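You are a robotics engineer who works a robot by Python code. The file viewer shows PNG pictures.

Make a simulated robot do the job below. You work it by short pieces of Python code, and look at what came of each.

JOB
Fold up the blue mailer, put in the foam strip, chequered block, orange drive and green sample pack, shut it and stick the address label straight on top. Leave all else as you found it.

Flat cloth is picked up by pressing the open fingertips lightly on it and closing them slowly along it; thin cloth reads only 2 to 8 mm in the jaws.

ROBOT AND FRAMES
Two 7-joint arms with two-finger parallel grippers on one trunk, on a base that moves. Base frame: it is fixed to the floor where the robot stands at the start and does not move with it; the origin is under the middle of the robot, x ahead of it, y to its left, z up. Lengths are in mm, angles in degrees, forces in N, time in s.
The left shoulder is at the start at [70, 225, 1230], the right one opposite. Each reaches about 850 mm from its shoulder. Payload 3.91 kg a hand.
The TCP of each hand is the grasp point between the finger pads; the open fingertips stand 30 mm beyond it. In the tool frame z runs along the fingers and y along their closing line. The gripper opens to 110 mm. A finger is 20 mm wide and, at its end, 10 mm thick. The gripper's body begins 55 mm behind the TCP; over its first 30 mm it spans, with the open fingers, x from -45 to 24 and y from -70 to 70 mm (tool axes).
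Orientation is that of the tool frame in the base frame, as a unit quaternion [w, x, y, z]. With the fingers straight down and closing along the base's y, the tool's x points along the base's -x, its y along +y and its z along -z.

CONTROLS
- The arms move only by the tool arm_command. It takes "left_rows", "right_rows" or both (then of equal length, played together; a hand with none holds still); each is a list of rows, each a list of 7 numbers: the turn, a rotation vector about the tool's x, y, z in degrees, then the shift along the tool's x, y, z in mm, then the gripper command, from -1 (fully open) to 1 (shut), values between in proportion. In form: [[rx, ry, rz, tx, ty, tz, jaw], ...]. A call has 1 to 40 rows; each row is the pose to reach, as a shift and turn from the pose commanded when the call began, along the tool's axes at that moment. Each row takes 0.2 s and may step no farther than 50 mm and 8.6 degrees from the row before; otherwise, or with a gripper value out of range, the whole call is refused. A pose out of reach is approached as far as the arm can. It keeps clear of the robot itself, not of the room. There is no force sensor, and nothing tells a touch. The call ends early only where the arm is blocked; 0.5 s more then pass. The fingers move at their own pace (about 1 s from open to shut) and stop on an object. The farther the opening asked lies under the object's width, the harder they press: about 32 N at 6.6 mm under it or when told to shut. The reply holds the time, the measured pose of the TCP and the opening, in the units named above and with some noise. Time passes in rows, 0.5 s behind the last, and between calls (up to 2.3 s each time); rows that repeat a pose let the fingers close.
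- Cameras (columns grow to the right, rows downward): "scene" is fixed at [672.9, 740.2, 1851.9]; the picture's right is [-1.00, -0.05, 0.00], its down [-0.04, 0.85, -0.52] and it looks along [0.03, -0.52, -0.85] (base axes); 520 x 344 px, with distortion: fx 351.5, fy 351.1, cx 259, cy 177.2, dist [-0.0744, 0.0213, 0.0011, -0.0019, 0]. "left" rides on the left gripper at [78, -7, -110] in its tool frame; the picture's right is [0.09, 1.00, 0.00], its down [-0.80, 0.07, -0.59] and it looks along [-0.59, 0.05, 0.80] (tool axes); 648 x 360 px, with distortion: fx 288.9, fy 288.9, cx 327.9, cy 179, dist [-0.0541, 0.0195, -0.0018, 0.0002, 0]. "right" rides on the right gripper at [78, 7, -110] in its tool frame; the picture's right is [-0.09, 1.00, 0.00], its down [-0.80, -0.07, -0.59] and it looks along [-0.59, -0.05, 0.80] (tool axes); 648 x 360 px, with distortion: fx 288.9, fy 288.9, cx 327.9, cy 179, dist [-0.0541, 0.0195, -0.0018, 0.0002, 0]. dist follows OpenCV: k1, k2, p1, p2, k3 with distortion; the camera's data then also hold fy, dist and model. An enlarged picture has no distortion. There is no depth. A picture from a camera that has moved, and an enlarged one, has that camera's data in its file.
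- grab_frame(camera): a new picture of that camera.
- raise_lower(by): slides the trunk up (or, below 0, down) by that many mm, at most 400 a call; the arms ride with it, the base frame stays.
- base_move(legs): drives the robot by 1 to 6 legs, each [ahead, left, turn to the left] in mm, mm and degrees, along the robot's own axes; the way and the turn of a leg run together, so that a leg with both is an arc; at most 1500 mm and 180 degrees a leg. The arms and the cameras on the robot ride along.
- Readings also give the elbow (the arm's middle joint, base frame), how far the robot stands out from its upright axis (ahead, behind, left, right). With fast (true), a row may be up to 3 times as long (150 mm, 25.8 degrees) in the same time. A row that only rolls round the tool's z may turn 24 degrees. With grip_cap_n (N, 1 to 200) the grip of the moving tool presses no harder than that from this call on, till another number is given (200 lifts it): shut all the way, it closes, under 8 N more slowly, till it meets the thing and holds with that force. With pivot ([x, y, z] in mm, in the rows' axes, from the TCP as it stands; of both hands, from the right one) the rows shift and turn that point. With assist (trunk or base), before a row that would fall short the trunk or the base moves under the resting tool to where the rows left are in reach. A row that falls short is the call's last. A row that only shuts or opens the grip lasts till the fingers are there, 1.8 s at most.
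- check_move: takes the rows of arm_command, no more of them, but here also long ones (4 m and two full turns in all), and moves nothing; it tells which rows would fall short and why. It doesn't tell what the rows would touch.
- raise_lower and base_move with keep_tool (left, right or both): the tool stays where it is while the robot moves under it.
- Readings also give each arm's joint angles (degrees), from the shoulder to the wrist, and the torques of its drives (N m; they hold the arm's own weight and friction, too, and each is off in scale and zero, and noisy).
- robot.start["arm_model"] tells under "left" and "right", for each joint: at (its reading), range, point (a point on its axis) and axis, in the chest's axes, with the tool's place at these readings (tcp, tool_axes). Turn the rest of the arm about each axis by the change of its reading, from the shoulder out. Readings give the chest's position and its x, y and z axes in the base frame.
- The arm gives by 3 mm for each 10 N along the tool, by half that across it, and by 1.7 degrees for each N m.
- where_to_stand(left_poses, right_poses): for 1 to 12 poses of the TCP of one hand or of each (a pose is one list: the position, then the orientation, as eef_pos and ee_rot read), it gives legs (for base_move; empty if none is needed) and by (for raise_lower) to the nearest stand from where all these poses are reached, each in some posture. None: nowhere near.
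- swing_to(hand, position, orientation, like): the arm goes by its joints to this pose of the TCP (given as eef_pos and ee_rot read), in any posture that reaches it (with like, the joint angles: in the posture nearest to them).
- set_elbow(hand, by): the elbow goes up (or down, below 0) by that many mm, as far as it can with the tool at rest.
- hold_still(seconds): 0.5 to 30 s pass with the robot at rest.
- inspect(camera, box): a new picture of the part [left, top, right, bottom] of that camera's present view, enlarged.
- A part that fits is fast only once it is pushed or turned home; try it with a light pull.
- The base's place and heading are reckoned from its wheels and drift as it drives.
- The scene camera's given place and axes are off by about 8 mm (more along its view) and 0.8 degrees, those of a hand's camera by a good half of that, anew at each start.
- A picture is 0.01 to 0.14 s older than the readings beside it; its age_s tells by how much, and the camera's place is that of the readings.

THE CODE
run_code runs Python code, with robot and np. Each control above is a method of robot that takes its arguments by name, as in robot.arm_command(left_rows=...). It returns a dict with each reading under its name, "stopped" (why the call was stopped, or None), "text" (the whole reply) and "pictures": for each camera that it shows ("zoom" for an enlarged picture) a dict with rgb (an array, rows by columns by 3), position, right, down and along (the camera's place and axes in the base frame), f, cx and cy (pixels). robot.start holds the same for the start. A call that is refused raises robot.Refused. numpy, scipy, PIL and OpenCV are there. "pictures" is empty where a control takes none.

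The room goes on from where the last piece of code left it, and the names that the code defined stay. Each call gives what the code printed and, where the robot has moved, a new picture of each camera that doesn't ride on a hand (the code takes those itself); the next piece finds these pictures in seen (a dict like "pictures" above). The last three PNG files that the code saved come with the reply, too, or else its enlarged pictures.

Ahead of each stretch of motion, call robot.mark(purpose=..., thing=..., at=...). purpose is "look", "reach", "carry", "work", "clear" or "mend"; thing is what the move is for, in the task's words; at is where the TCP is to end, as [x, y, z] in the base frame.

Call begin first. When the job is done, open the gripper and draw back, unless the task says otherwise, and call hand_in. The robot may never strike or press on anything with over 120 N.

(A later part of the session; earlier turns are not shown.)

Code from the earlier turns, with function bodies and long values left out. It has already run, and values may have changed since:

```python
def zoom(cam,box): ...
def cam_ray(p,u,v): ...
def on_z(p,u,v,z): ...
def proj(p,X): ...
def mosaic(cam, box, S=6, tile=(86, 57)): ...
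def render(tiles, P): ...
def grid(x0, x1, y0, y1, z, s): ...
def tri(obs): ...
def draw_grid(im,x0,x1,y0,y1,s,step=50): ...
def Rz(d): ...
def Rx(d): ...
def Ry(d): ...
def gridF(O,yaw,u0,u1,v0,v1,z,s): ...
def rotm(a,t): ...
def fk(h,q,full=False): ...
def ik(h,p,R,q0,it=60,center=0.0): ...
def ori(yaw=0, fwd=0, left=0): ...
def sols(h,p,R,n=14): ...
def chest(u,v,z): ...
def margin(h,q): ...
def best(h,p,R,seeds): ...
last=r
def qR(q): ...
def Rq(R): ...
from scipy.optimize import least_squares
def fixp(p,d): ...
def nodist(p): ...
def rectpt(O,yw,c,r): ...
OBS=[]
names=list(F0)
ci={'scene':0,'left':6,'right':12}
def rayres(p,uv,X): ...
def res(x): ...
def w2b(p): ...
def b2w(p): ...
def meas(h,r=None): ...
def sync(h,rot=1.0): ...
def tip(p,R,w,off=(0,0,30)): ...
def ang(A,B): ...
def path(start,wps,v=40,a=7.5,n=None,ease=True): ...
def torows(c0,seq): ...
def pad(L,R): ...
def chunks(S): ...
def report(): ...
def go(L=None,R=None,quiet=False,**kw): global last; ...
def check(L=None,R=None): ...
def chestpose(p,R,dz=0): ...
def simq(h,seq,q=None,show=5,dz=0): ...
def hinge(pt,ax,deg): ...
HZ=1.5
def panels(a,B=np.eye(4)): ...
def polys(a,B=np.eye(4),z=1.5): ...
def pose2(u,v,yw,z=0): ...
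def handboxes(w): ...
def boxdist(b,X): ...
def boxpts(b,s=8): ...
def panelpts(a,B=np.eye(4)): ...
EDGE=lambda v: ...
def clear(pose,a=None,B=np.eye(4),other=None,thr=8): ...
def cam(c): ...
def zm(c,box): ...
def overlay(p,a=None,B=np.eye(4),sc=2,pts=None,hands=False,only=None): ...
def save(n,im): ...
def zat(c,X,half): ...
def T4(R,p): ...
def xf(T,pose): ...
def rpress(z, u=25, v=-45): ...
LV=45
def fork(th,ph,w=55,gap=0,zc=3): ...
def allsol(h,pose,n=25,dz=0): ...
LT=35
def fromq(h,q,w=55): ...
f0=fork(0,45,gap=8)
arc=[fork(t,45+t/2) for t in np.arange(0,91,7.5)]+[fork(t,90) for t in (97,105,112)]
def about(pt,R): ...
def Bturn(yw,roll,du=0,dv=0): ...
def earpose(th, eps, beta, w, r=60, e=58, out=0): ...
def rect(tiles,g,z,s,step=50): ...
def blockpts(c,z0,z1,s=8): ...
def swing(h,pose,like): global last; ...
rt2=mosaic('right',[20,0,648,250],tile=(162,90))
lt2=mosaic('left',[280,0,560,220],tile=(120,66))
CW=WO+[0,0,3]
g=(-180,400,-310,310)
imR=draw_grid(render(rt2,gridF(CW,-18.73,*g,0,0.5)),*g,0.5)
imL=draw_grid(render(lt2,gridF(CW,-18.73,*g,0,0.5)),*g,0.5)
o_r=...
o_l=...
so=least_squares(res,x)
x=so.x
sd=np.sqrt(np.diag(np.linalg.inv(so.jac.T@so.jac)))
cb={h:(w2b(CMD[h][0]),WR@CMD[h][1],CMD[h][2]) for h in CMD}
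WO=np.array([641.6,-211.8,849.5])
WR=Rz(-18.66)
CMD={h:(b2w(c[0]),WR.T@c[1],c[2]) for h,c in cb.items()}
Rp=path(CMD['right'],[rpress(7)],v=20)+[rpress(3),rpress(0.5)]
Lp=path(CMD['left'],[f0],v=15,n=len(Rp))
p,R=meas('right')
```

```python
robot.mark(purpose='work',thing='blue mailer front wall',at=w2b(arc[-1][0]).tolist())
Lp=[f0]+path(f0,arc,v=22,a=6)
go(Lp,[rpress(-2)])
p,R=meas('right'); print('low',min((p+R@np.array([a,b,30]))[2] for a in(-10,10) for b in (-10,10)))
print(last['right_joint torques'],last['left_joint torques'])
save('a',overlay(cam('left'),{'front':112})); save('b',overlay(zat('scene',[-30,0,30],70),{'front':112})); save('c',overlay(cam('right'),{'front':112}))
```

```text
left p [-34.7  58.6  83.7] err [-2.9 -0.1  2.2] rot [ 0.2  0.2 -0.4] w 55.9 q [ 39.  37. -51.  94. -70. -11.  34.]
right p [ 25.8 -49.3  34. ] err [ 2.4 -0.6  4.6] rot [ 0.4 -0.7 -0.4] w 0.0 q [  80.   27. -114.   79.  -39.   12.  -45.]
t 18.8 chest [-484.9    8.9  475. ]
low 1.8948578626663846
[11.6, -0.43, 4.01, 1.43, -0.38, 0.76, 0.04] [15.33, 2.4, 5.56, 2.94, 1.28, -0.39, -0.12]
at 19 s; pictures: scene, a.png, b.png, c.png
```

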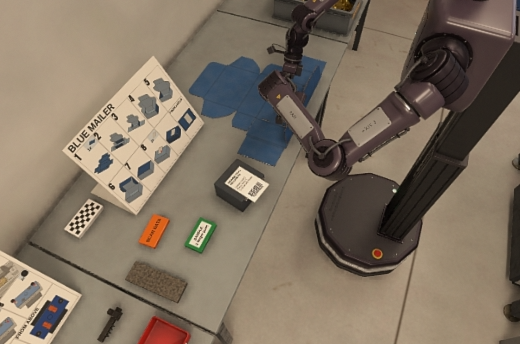

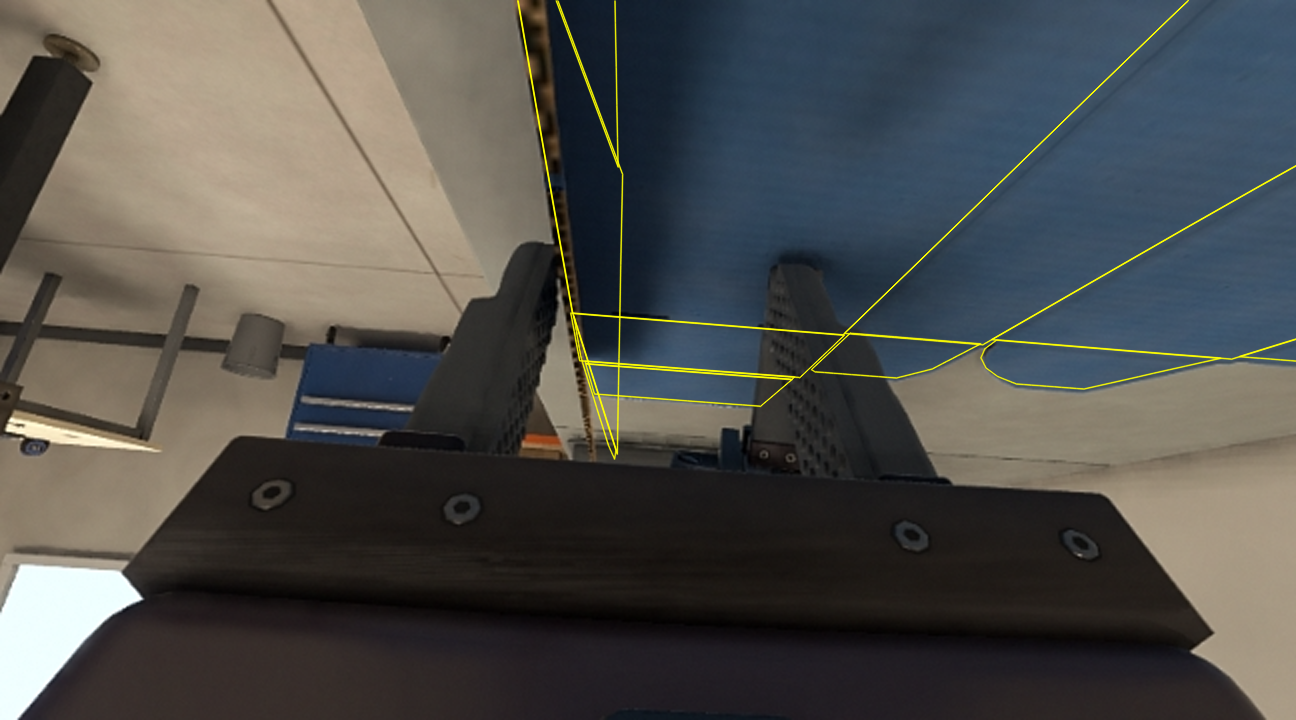

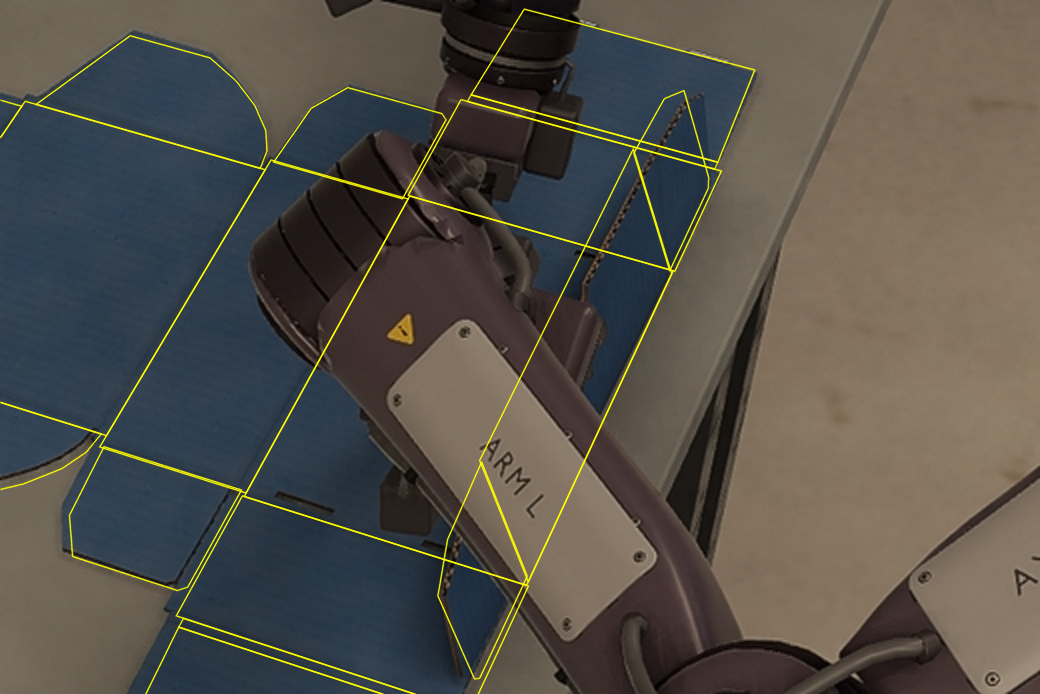

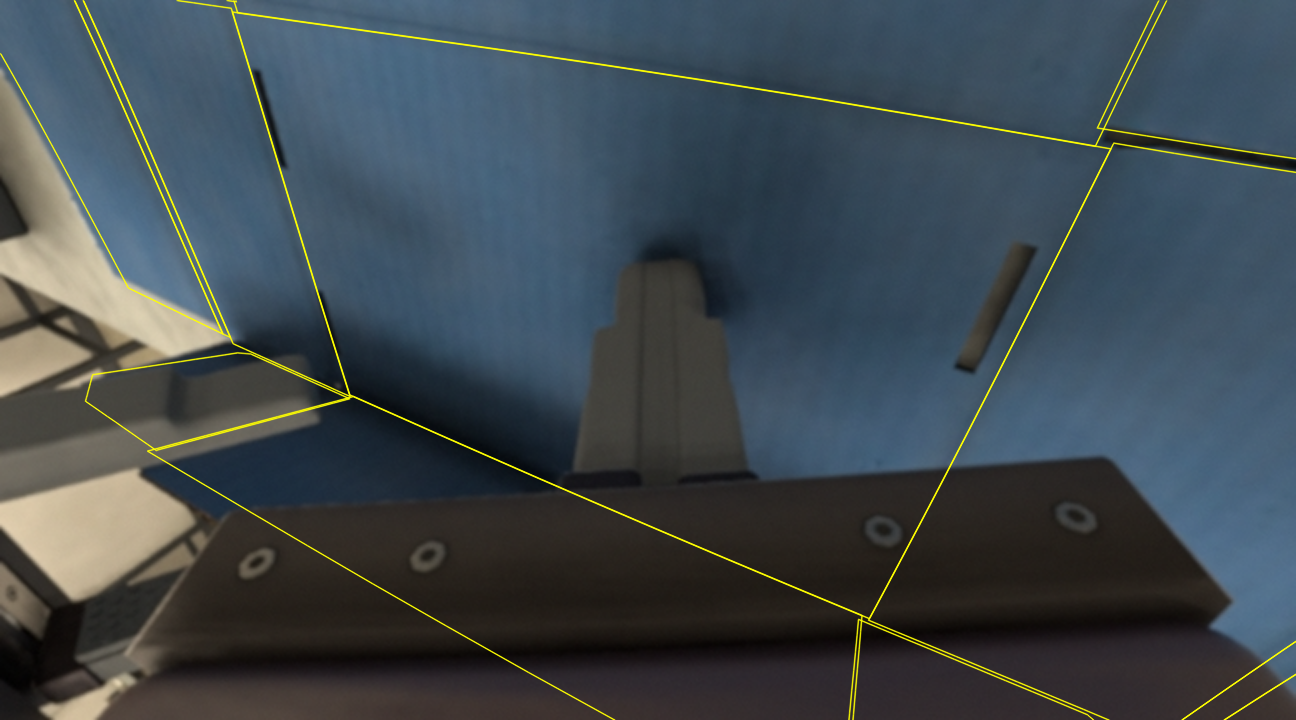

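```python
tq1=np.array(last['left_joint torques']); q1=np.array(last['left_joint angles'])
pb=(np.array([-80,58.,83]),arc[-1][1],55)
robot.mark(purpose='work',thing='blue mailer front wall',at=w2b(pb[0]).tolist())
go(path(CMD['left'],[pb],v=15))
print(last['right_joint torques'],last['left_joint torques'])
save('a',overlay(cam('left'),{'front':75})); save('b',overlay(zat('scene',[-30,0,30],70),{'front':75})); save('c',overlay(cam('right'),{'front':75}))
```

```text
left p [-79.6  56.5  83.5] err [ 0.4 -1.5  0.5] rot [ 0.2 -0.2 -0.3] w 55.2 q [ 33.  42. -51. 105. -68. -14.  38.]
right p [ 25.4 -49.3  33.9] err [ 2.  -0.5  4.5] rot [ 0.4 -0.5 -0.4] w 0.0 q [  80.   27. -114.   79.  -39.   12.  -45.]
t 20.2 chest [-485.5    9.1  476. ]
[12.26, -0.62, 4.53, 0.92, -0.23, 0.48, 0.05] [13.68, 2.21, 5.85, 4.8, 0.93, 0.34, 0.07]
at 20 s; pictures: scene, a.png, b.png, c.png
```

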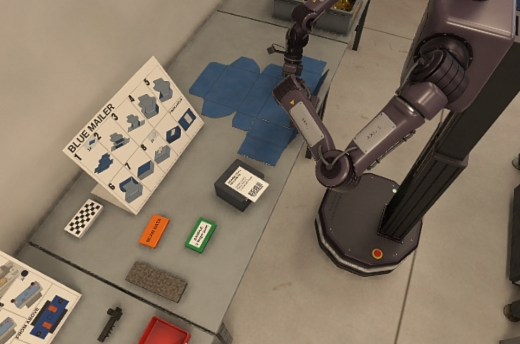

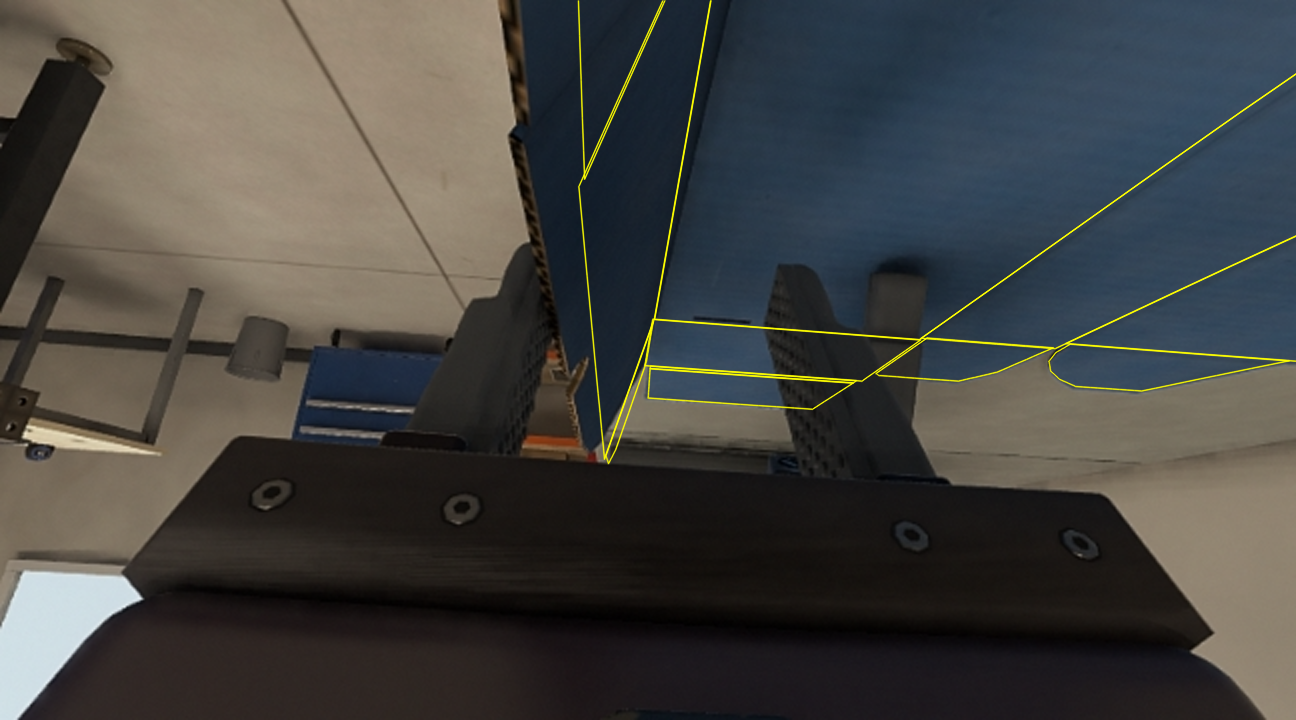

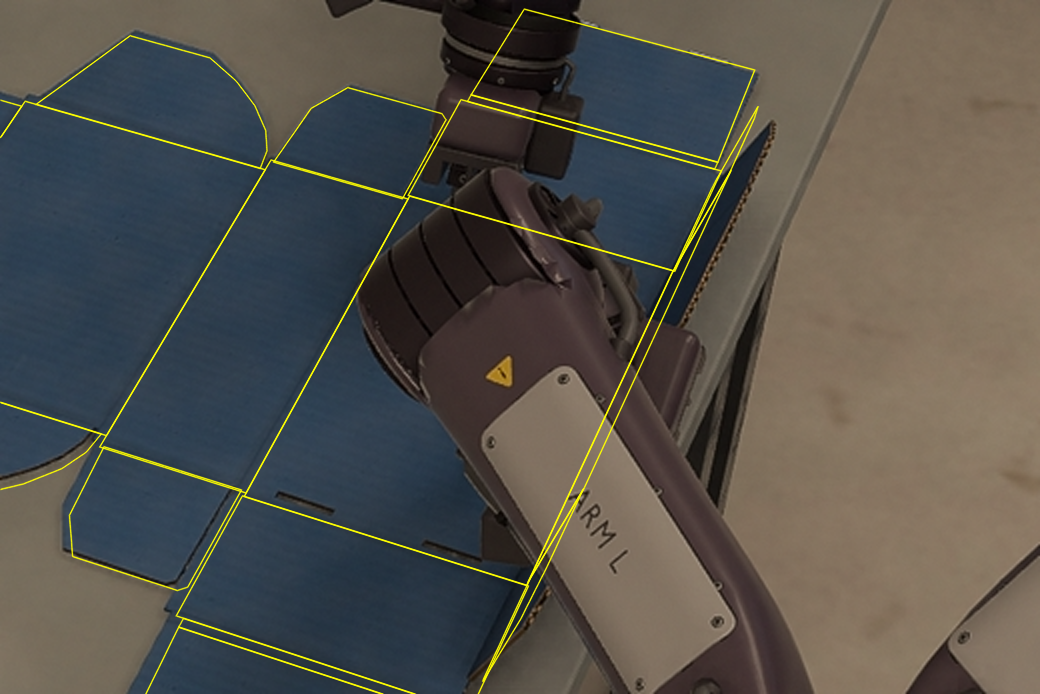

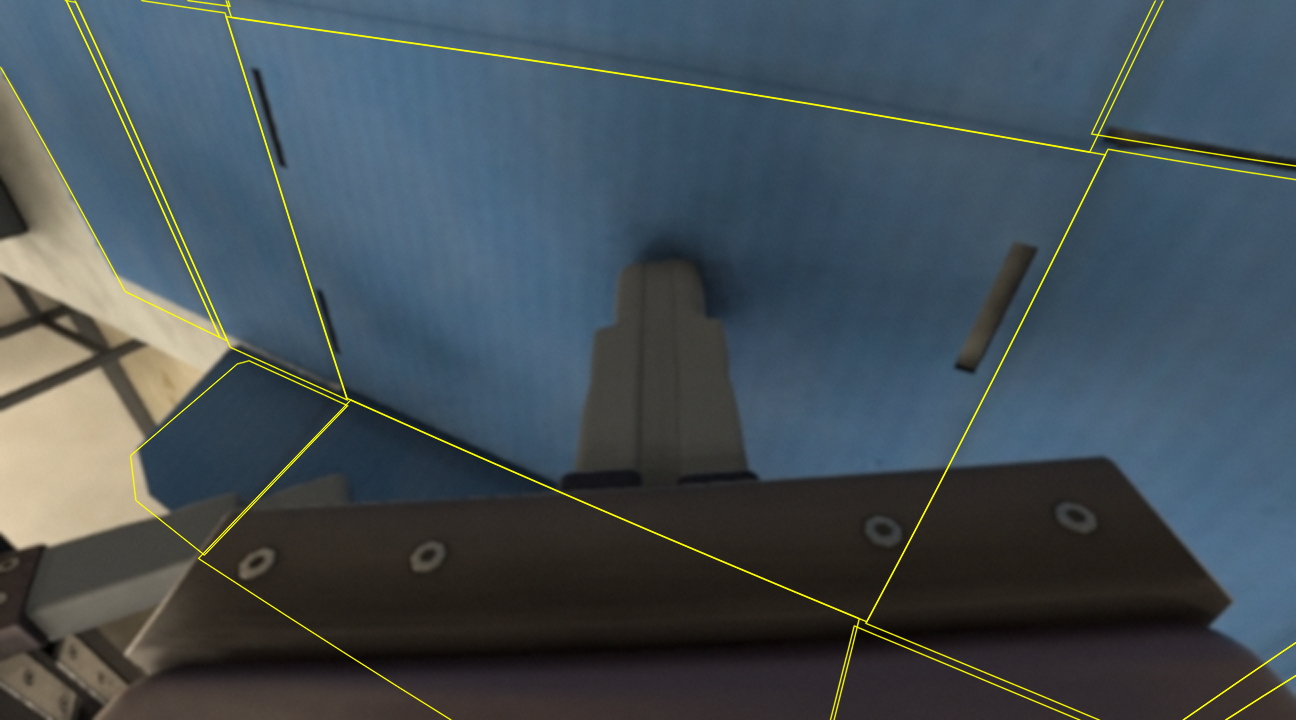

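```python
Bx=pose2(3.3,0,-1.3)
z=zm('left',[220,110,328,230]); save('a',overlay(z,{'front':65},Bx))
save('b',overlay(zat('scene',[-30,0,30],70),{'front':65},Bx)); save('c',overlay(cam('left'),{'front':65},Bx))
```

```text
at 20 s; pictures: a.png, b.png, c.png
```

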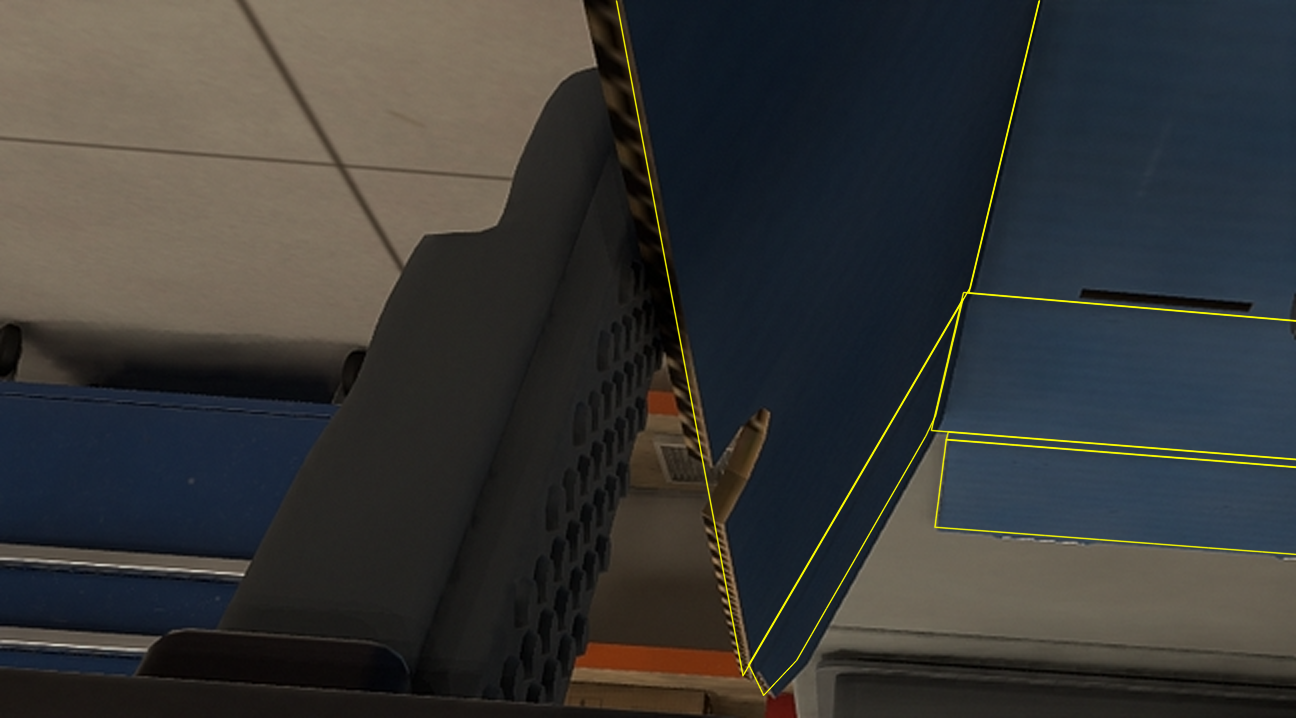

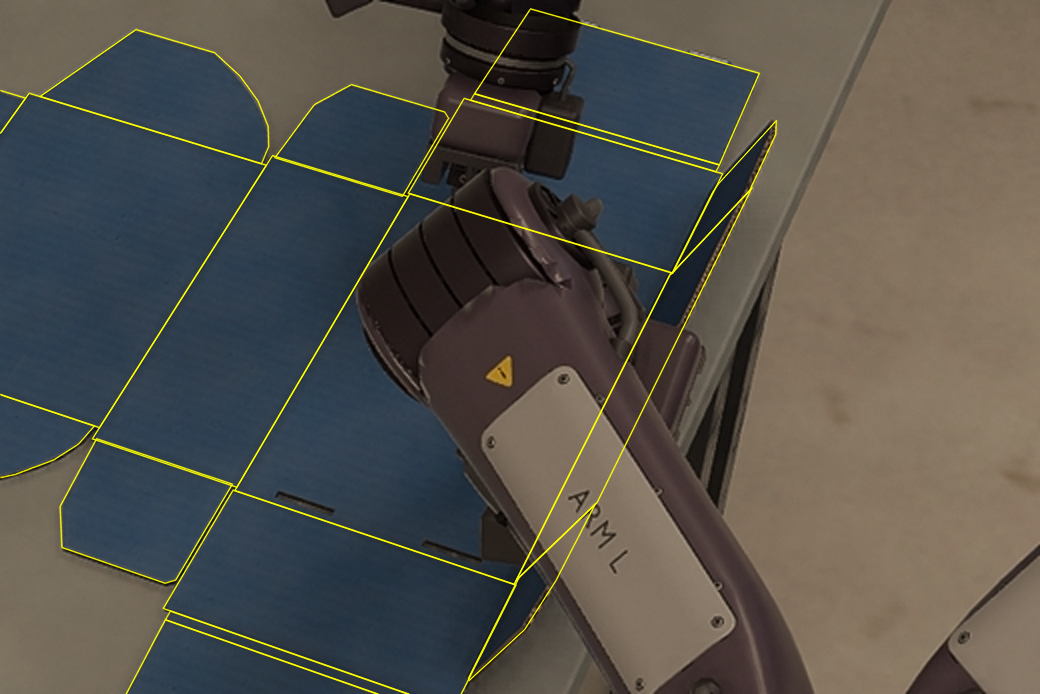

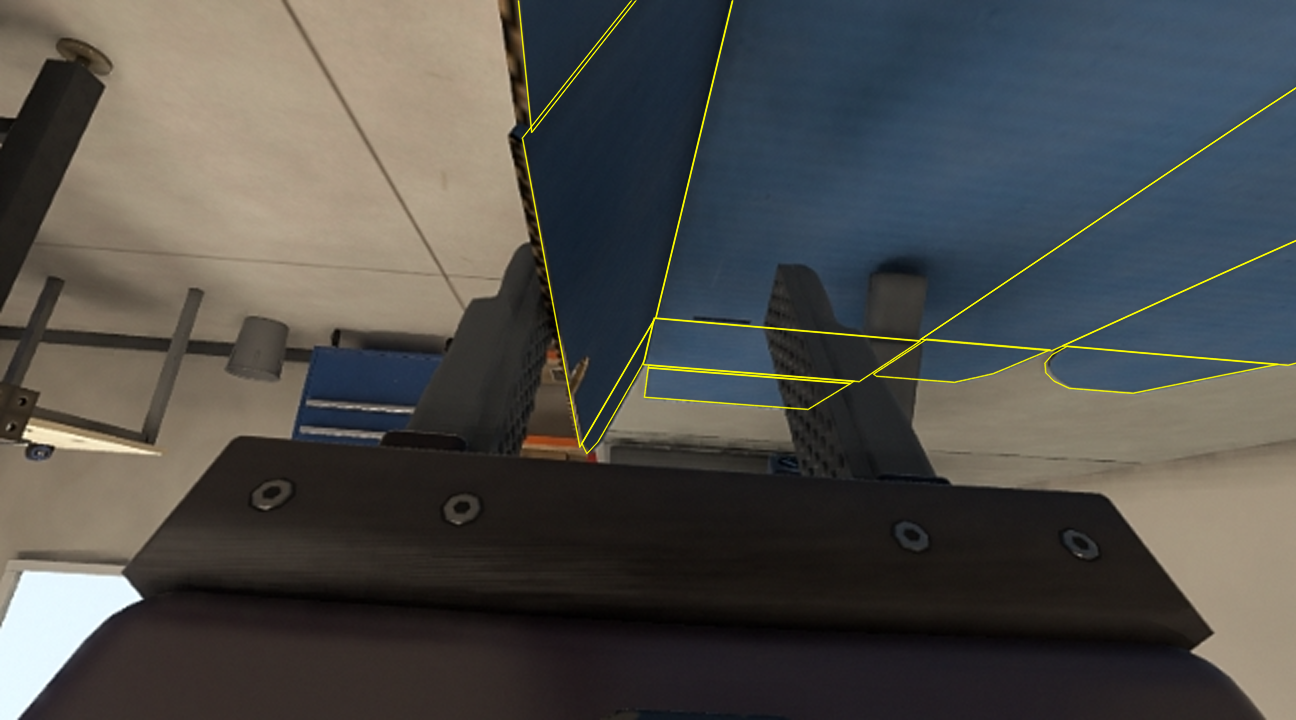

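```python
def touch(R,w,pt,n,part):
    # pose with orientation R whose box(es) 'part' just reach point pt in direction n
    X=np.vstack([boxpts(handboxes(w)[k],100) for k in part]); d=X@R.T@n
    c=X[d>d.max()-0.3].mean(0)
    return (np.array(pt,float)-R@c,R,w)
def fpush(th,r=66,w=55,B=None):
    t=np.radians(th); d=np.array([-np.cos(t),0,np.sin(t)]); n=np.array([np.sin(t),0,np.cos(t)])
    return xf(Bx,touch(ori(-90,0,-LT),w,np.array([-77,LV,HZ])+r*d-1.5*n,n,['tip-1']))
ths=[92,105,120,135,150]
wp=[fpush(t) for t in ths]
for t,p_ in zip(ths,wp): print(t,p_[0].round(0),clear(p_,{'front':t},Bx,other=CMD['right']),clear(CMD['right'],{'front':t},Bx))
Lp=path(CMD['left'],wp,v=20)
check(Lp)
robot.mark(purpose='work',thing='blue mailer front wall',at=w2b(wp[-1][0]).tolist())
go(Lp)
print(last['right_joint torques'],last['left_joint torques'])
save('a',overlay(cam('left'),{'front':150},Bx)); save('b',overlay(zat('scene',[-30,0,30],70),{'front':150},Bx)); save('c',overlay(cam('right'),{'front':150},Bx))
```

```text
92 [-44.  55.  98.] {'tip-1/front': 0.1, 'fin-1/front': 4.2} {'tip+1/base': -4.2, 'tip-1/base': -0.1, 'tip+1/table': -2.7, 'tip-1/table': 1.5}
105 [-29.  55.  96.] {'tip-1/front': 0.5, 'fin-1/front': 7.0} {'tip+1/base': -4.2, 'tip-1/base': -0.1, 'tip+1/table': -2.7, 'tip-1/table': 1.5}
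120 [-13.  54.  90.] {'tip-1/front': 0.8} {'tip+1/base': -4.2, 'tip-1/base': -0.1, 'tip+1/table': -2.7, 'tip-1/table': 1.5}
135 [ 1. 54. 80.] {'tip-1/front': 1.0} {'tip+1/base': -4.2, 'tip-1/base': -0.1, 'tip+1/table': -2.7, 'tip-1/table': 1.5}
150 [11. 54. 66.] {'tip-1/front': 1.1} {'tip+1/base': -4.2, 'tip-1/base': -0.1, 'tip+1/table': -2.7, 'tip-1/table': 1.5}
7 rows: every row is in reach
left p [ 9.1 54.6 72. ] err [-2.3  0.7  5.9] rot [-0.2  0.9 -0.3] w 55.8 q [ 44.  31. -54.  79. -71.  -8.  28.]
right p [ 24.7 -49.6  34.2] err [ 1.2 -0.9  4.8] rot [ 0.3 -0.7 -0.4] w 0.0 q [  80.   27. -114.   79.  -39.   12.  -45.]
t 22.1 chest [-488.2    9.7  475.9]
[12.17, -0.67, 4.35, 1.22, -0.46, 0.53, 0.08] [14.32, 2.74, 3.66, 1.14, 1.6, -1.26, -0.26]
at 23 s; pictures: scene, a.png, b.png, c.png
```

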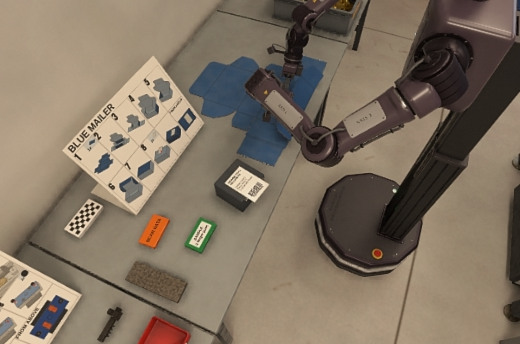

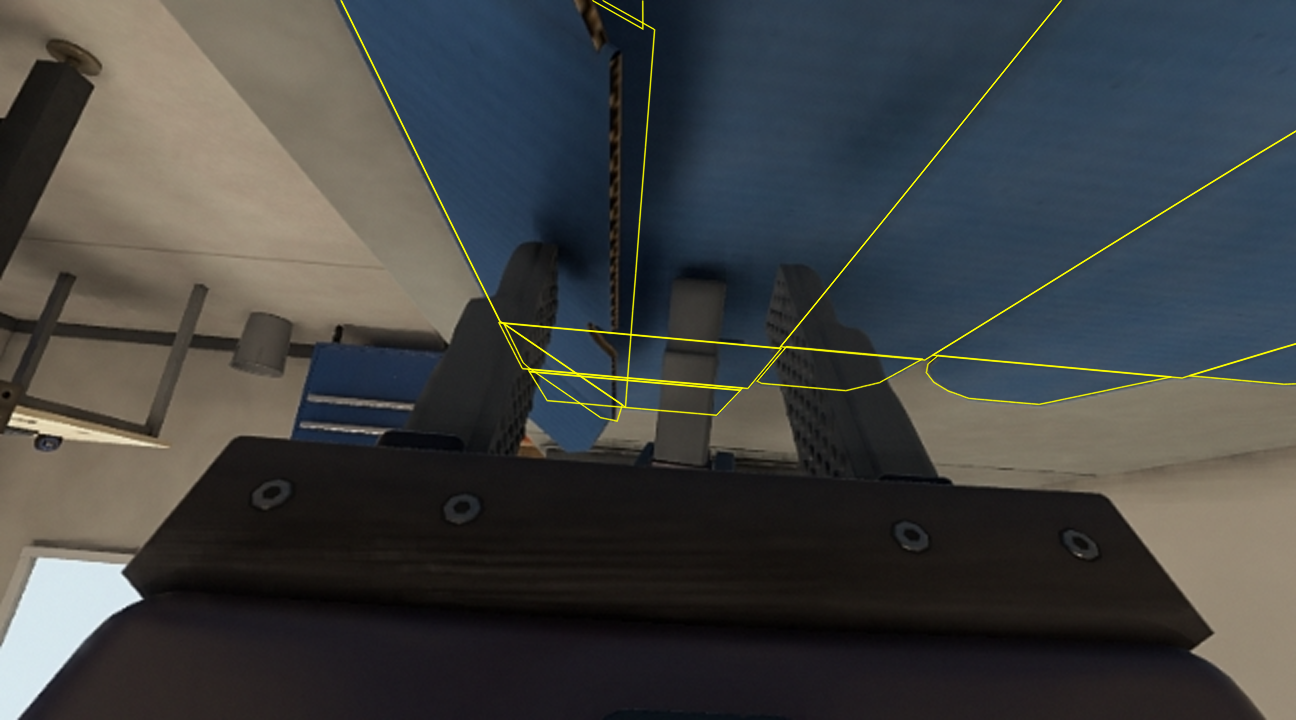

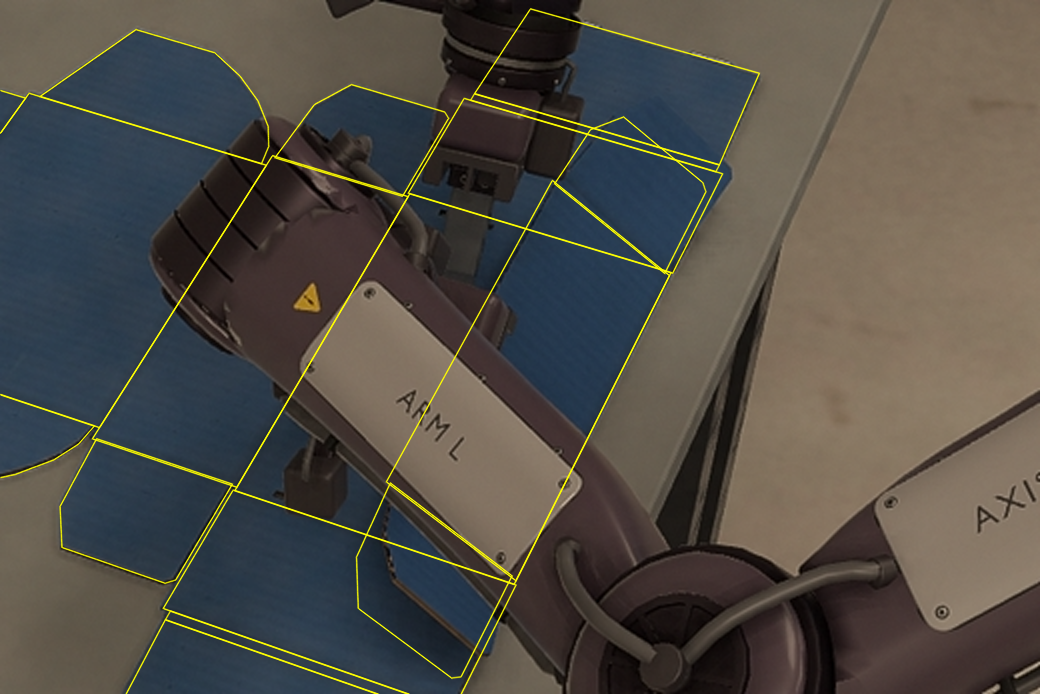

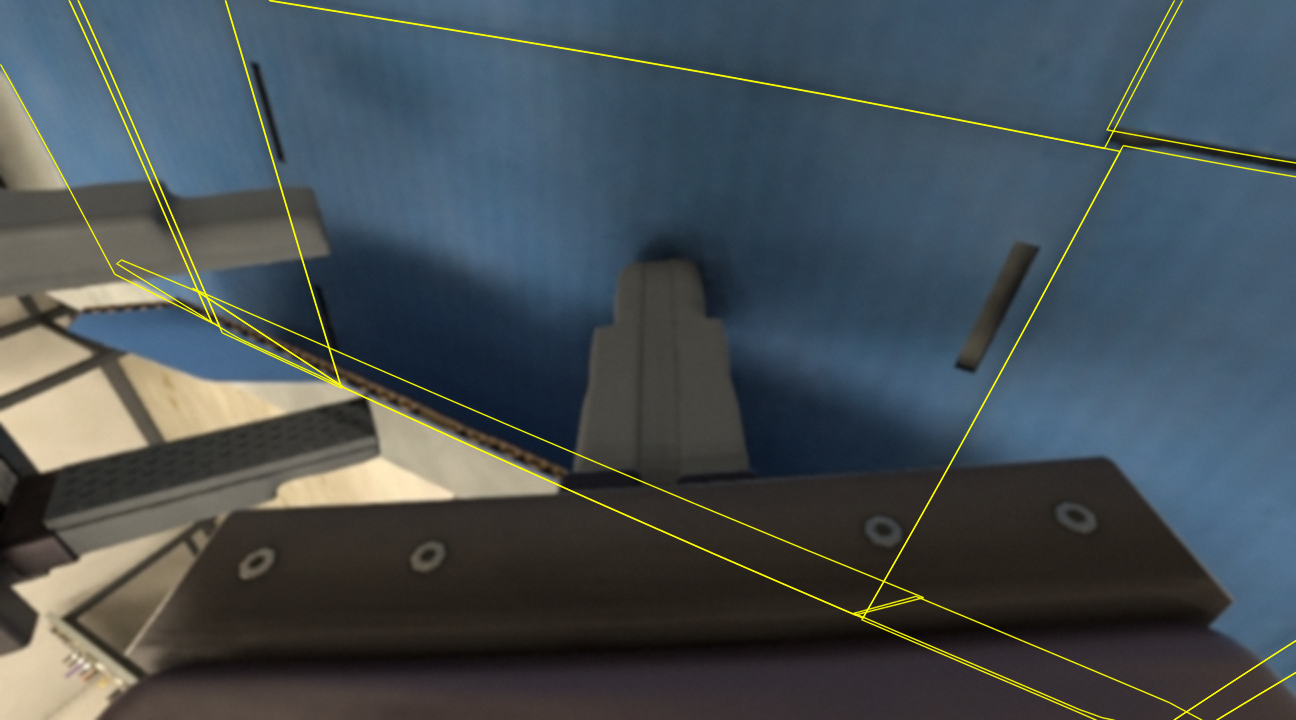

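```python
pb=(np.array([-72,56.,88]),arc[-1][1],55)
Lp=path(CMD['left'],[fpush(135),fpush(120),fpush(105),pb],v=22)
robot.mark(purpose='work',thing='blue mailer front wall',at=w2b(pb[0]).tolist())
go(Lp)
print(last['right_joint torques'],last['left_joint torques'])
save('a',overlay(cam('left'),{'front':85},Bx)); save('b',overlay(zat('scene',[-30,0,30],70),{'front':85},Bx)); save('c',overlay(cam('right'),{'front':85},Bx))
```

```text
left p [-72.1  56.5  88.4] err [-0.1  0.5  0.4] rot [ 0.4  0.  -0.1] w 55.1 q [ 34.  41. -51. 103. -69. -14.  38.]
right p [ 24.8 -49.7  34.1] err [ 1.4 -1.   4.7] rot [ 0.4 -0.5 -0.3] w 0.0 q [  80.   27. -114.   79.  -39.   12.  -45.]
t 24.5 chest [-484.1    9.4  475. ]
[12.55, -0.17, 4.34, 0.61, -0.18, 0.3, 0.04] [13.54, 2.02, 5.74, 4.26, 0.67, 0.5, -0.09]
at 24 s; pictures: scene, a.png, b.png, c.png
```

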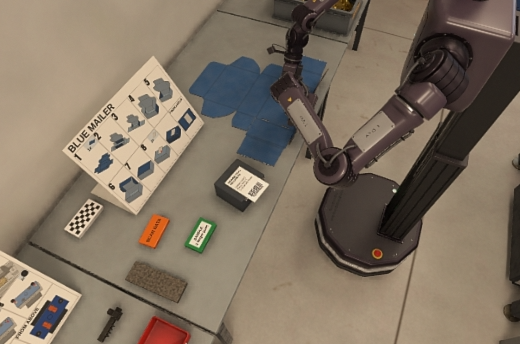

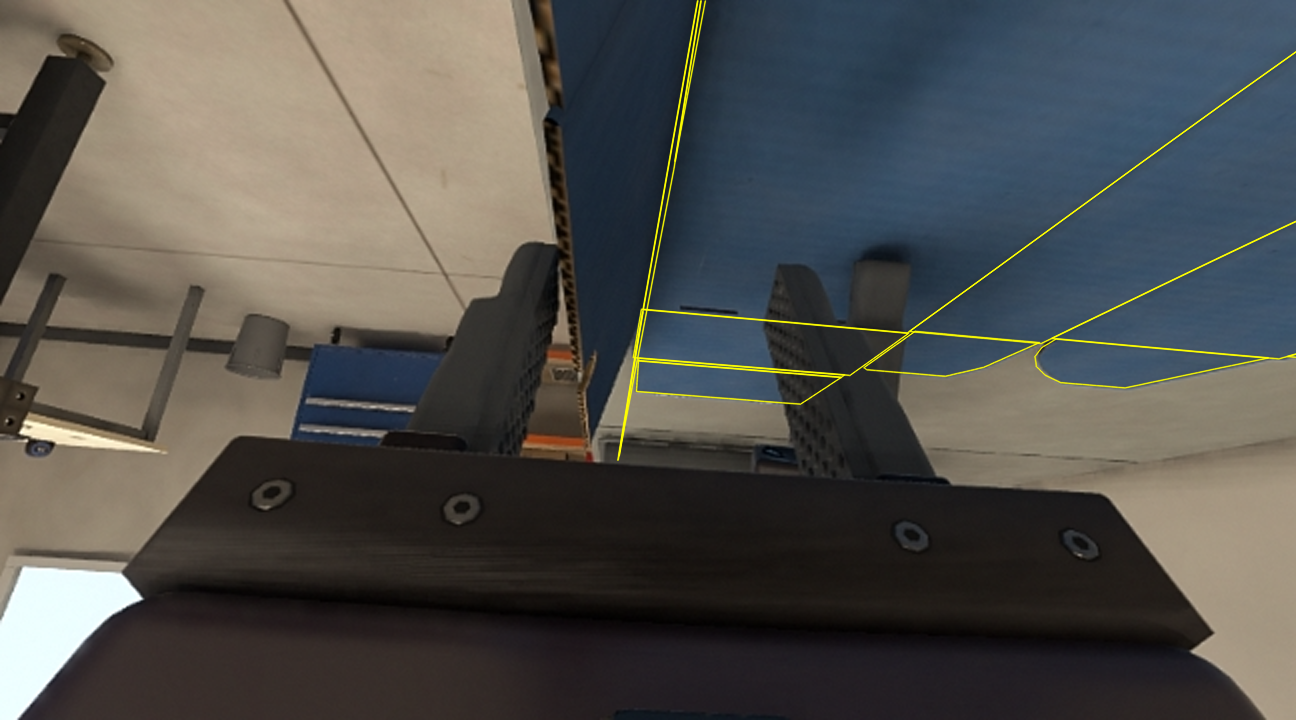

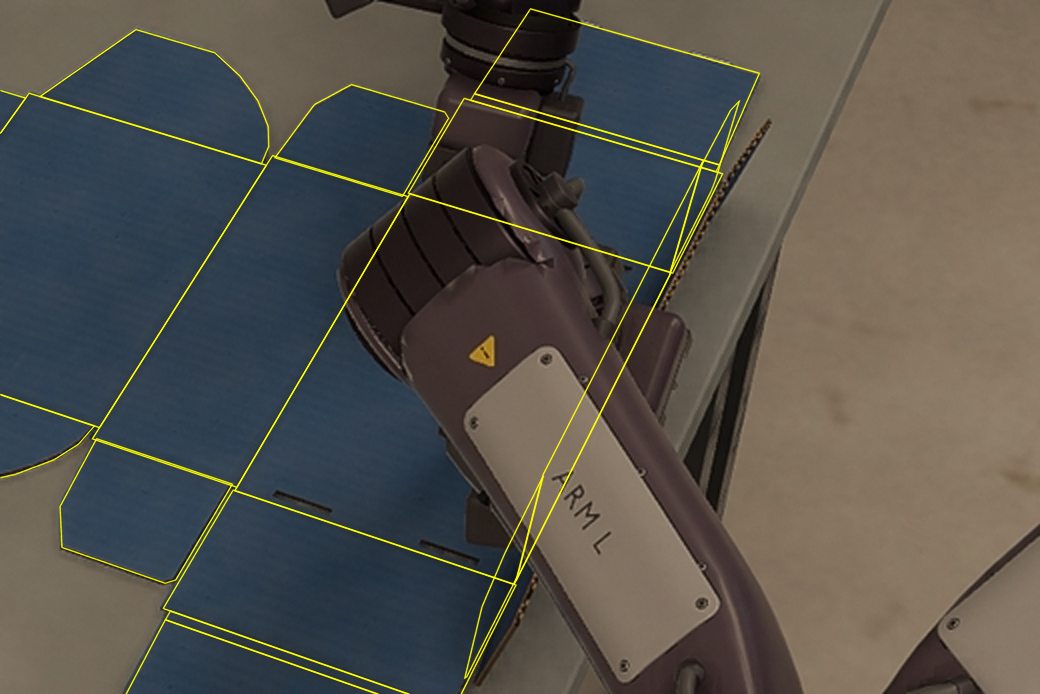

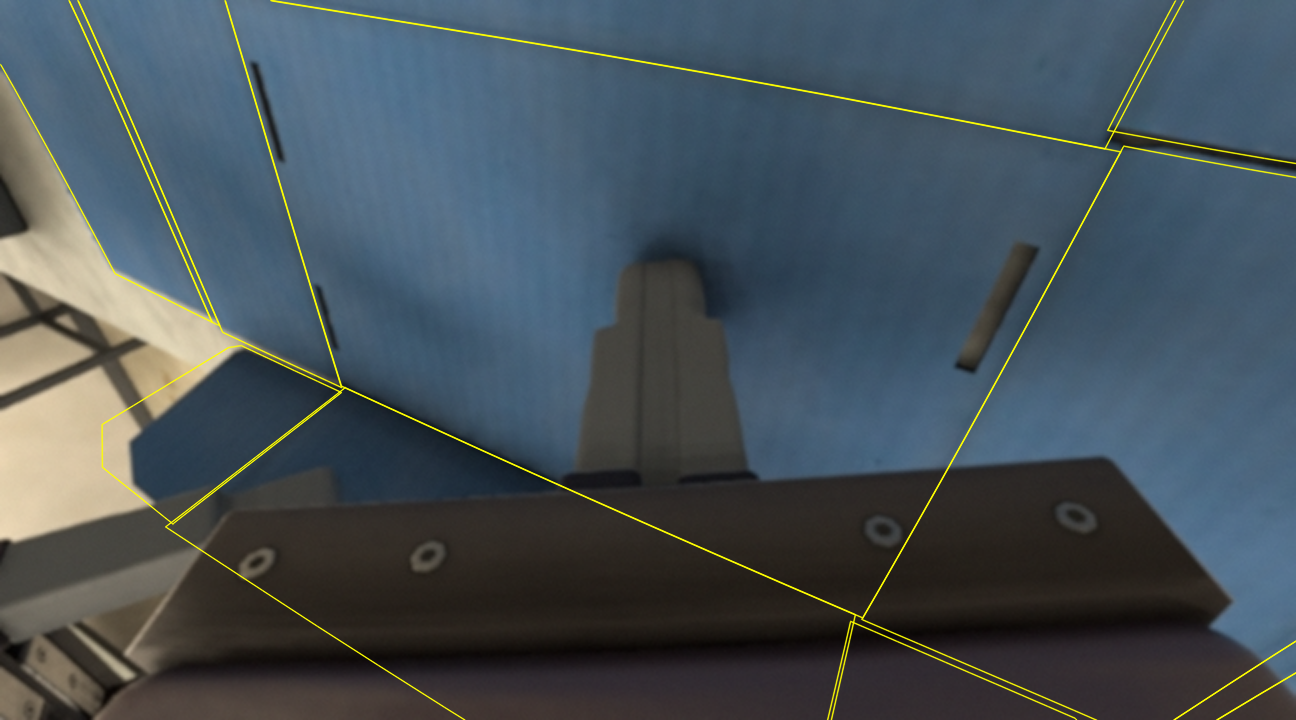

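```python
Bx=pose2(4.0,0,-1.3)
a_={'front':72}
save('a',np.vstack([np.hstack([overlay(zat('scene',[-100,-150,60],22),a_,Bx,sc=1.5),overlay(zat('scene',[-100,150,50],22),a_,Bx,sc=1.5)])]))
save('b',overlay(cam('left'),a_,Bx)); save('c',overlay(zm('right',[20,140,220,260]),a_,Bx))
```

```text
at 24 s; pictures: a.png, b.png, c.png
```

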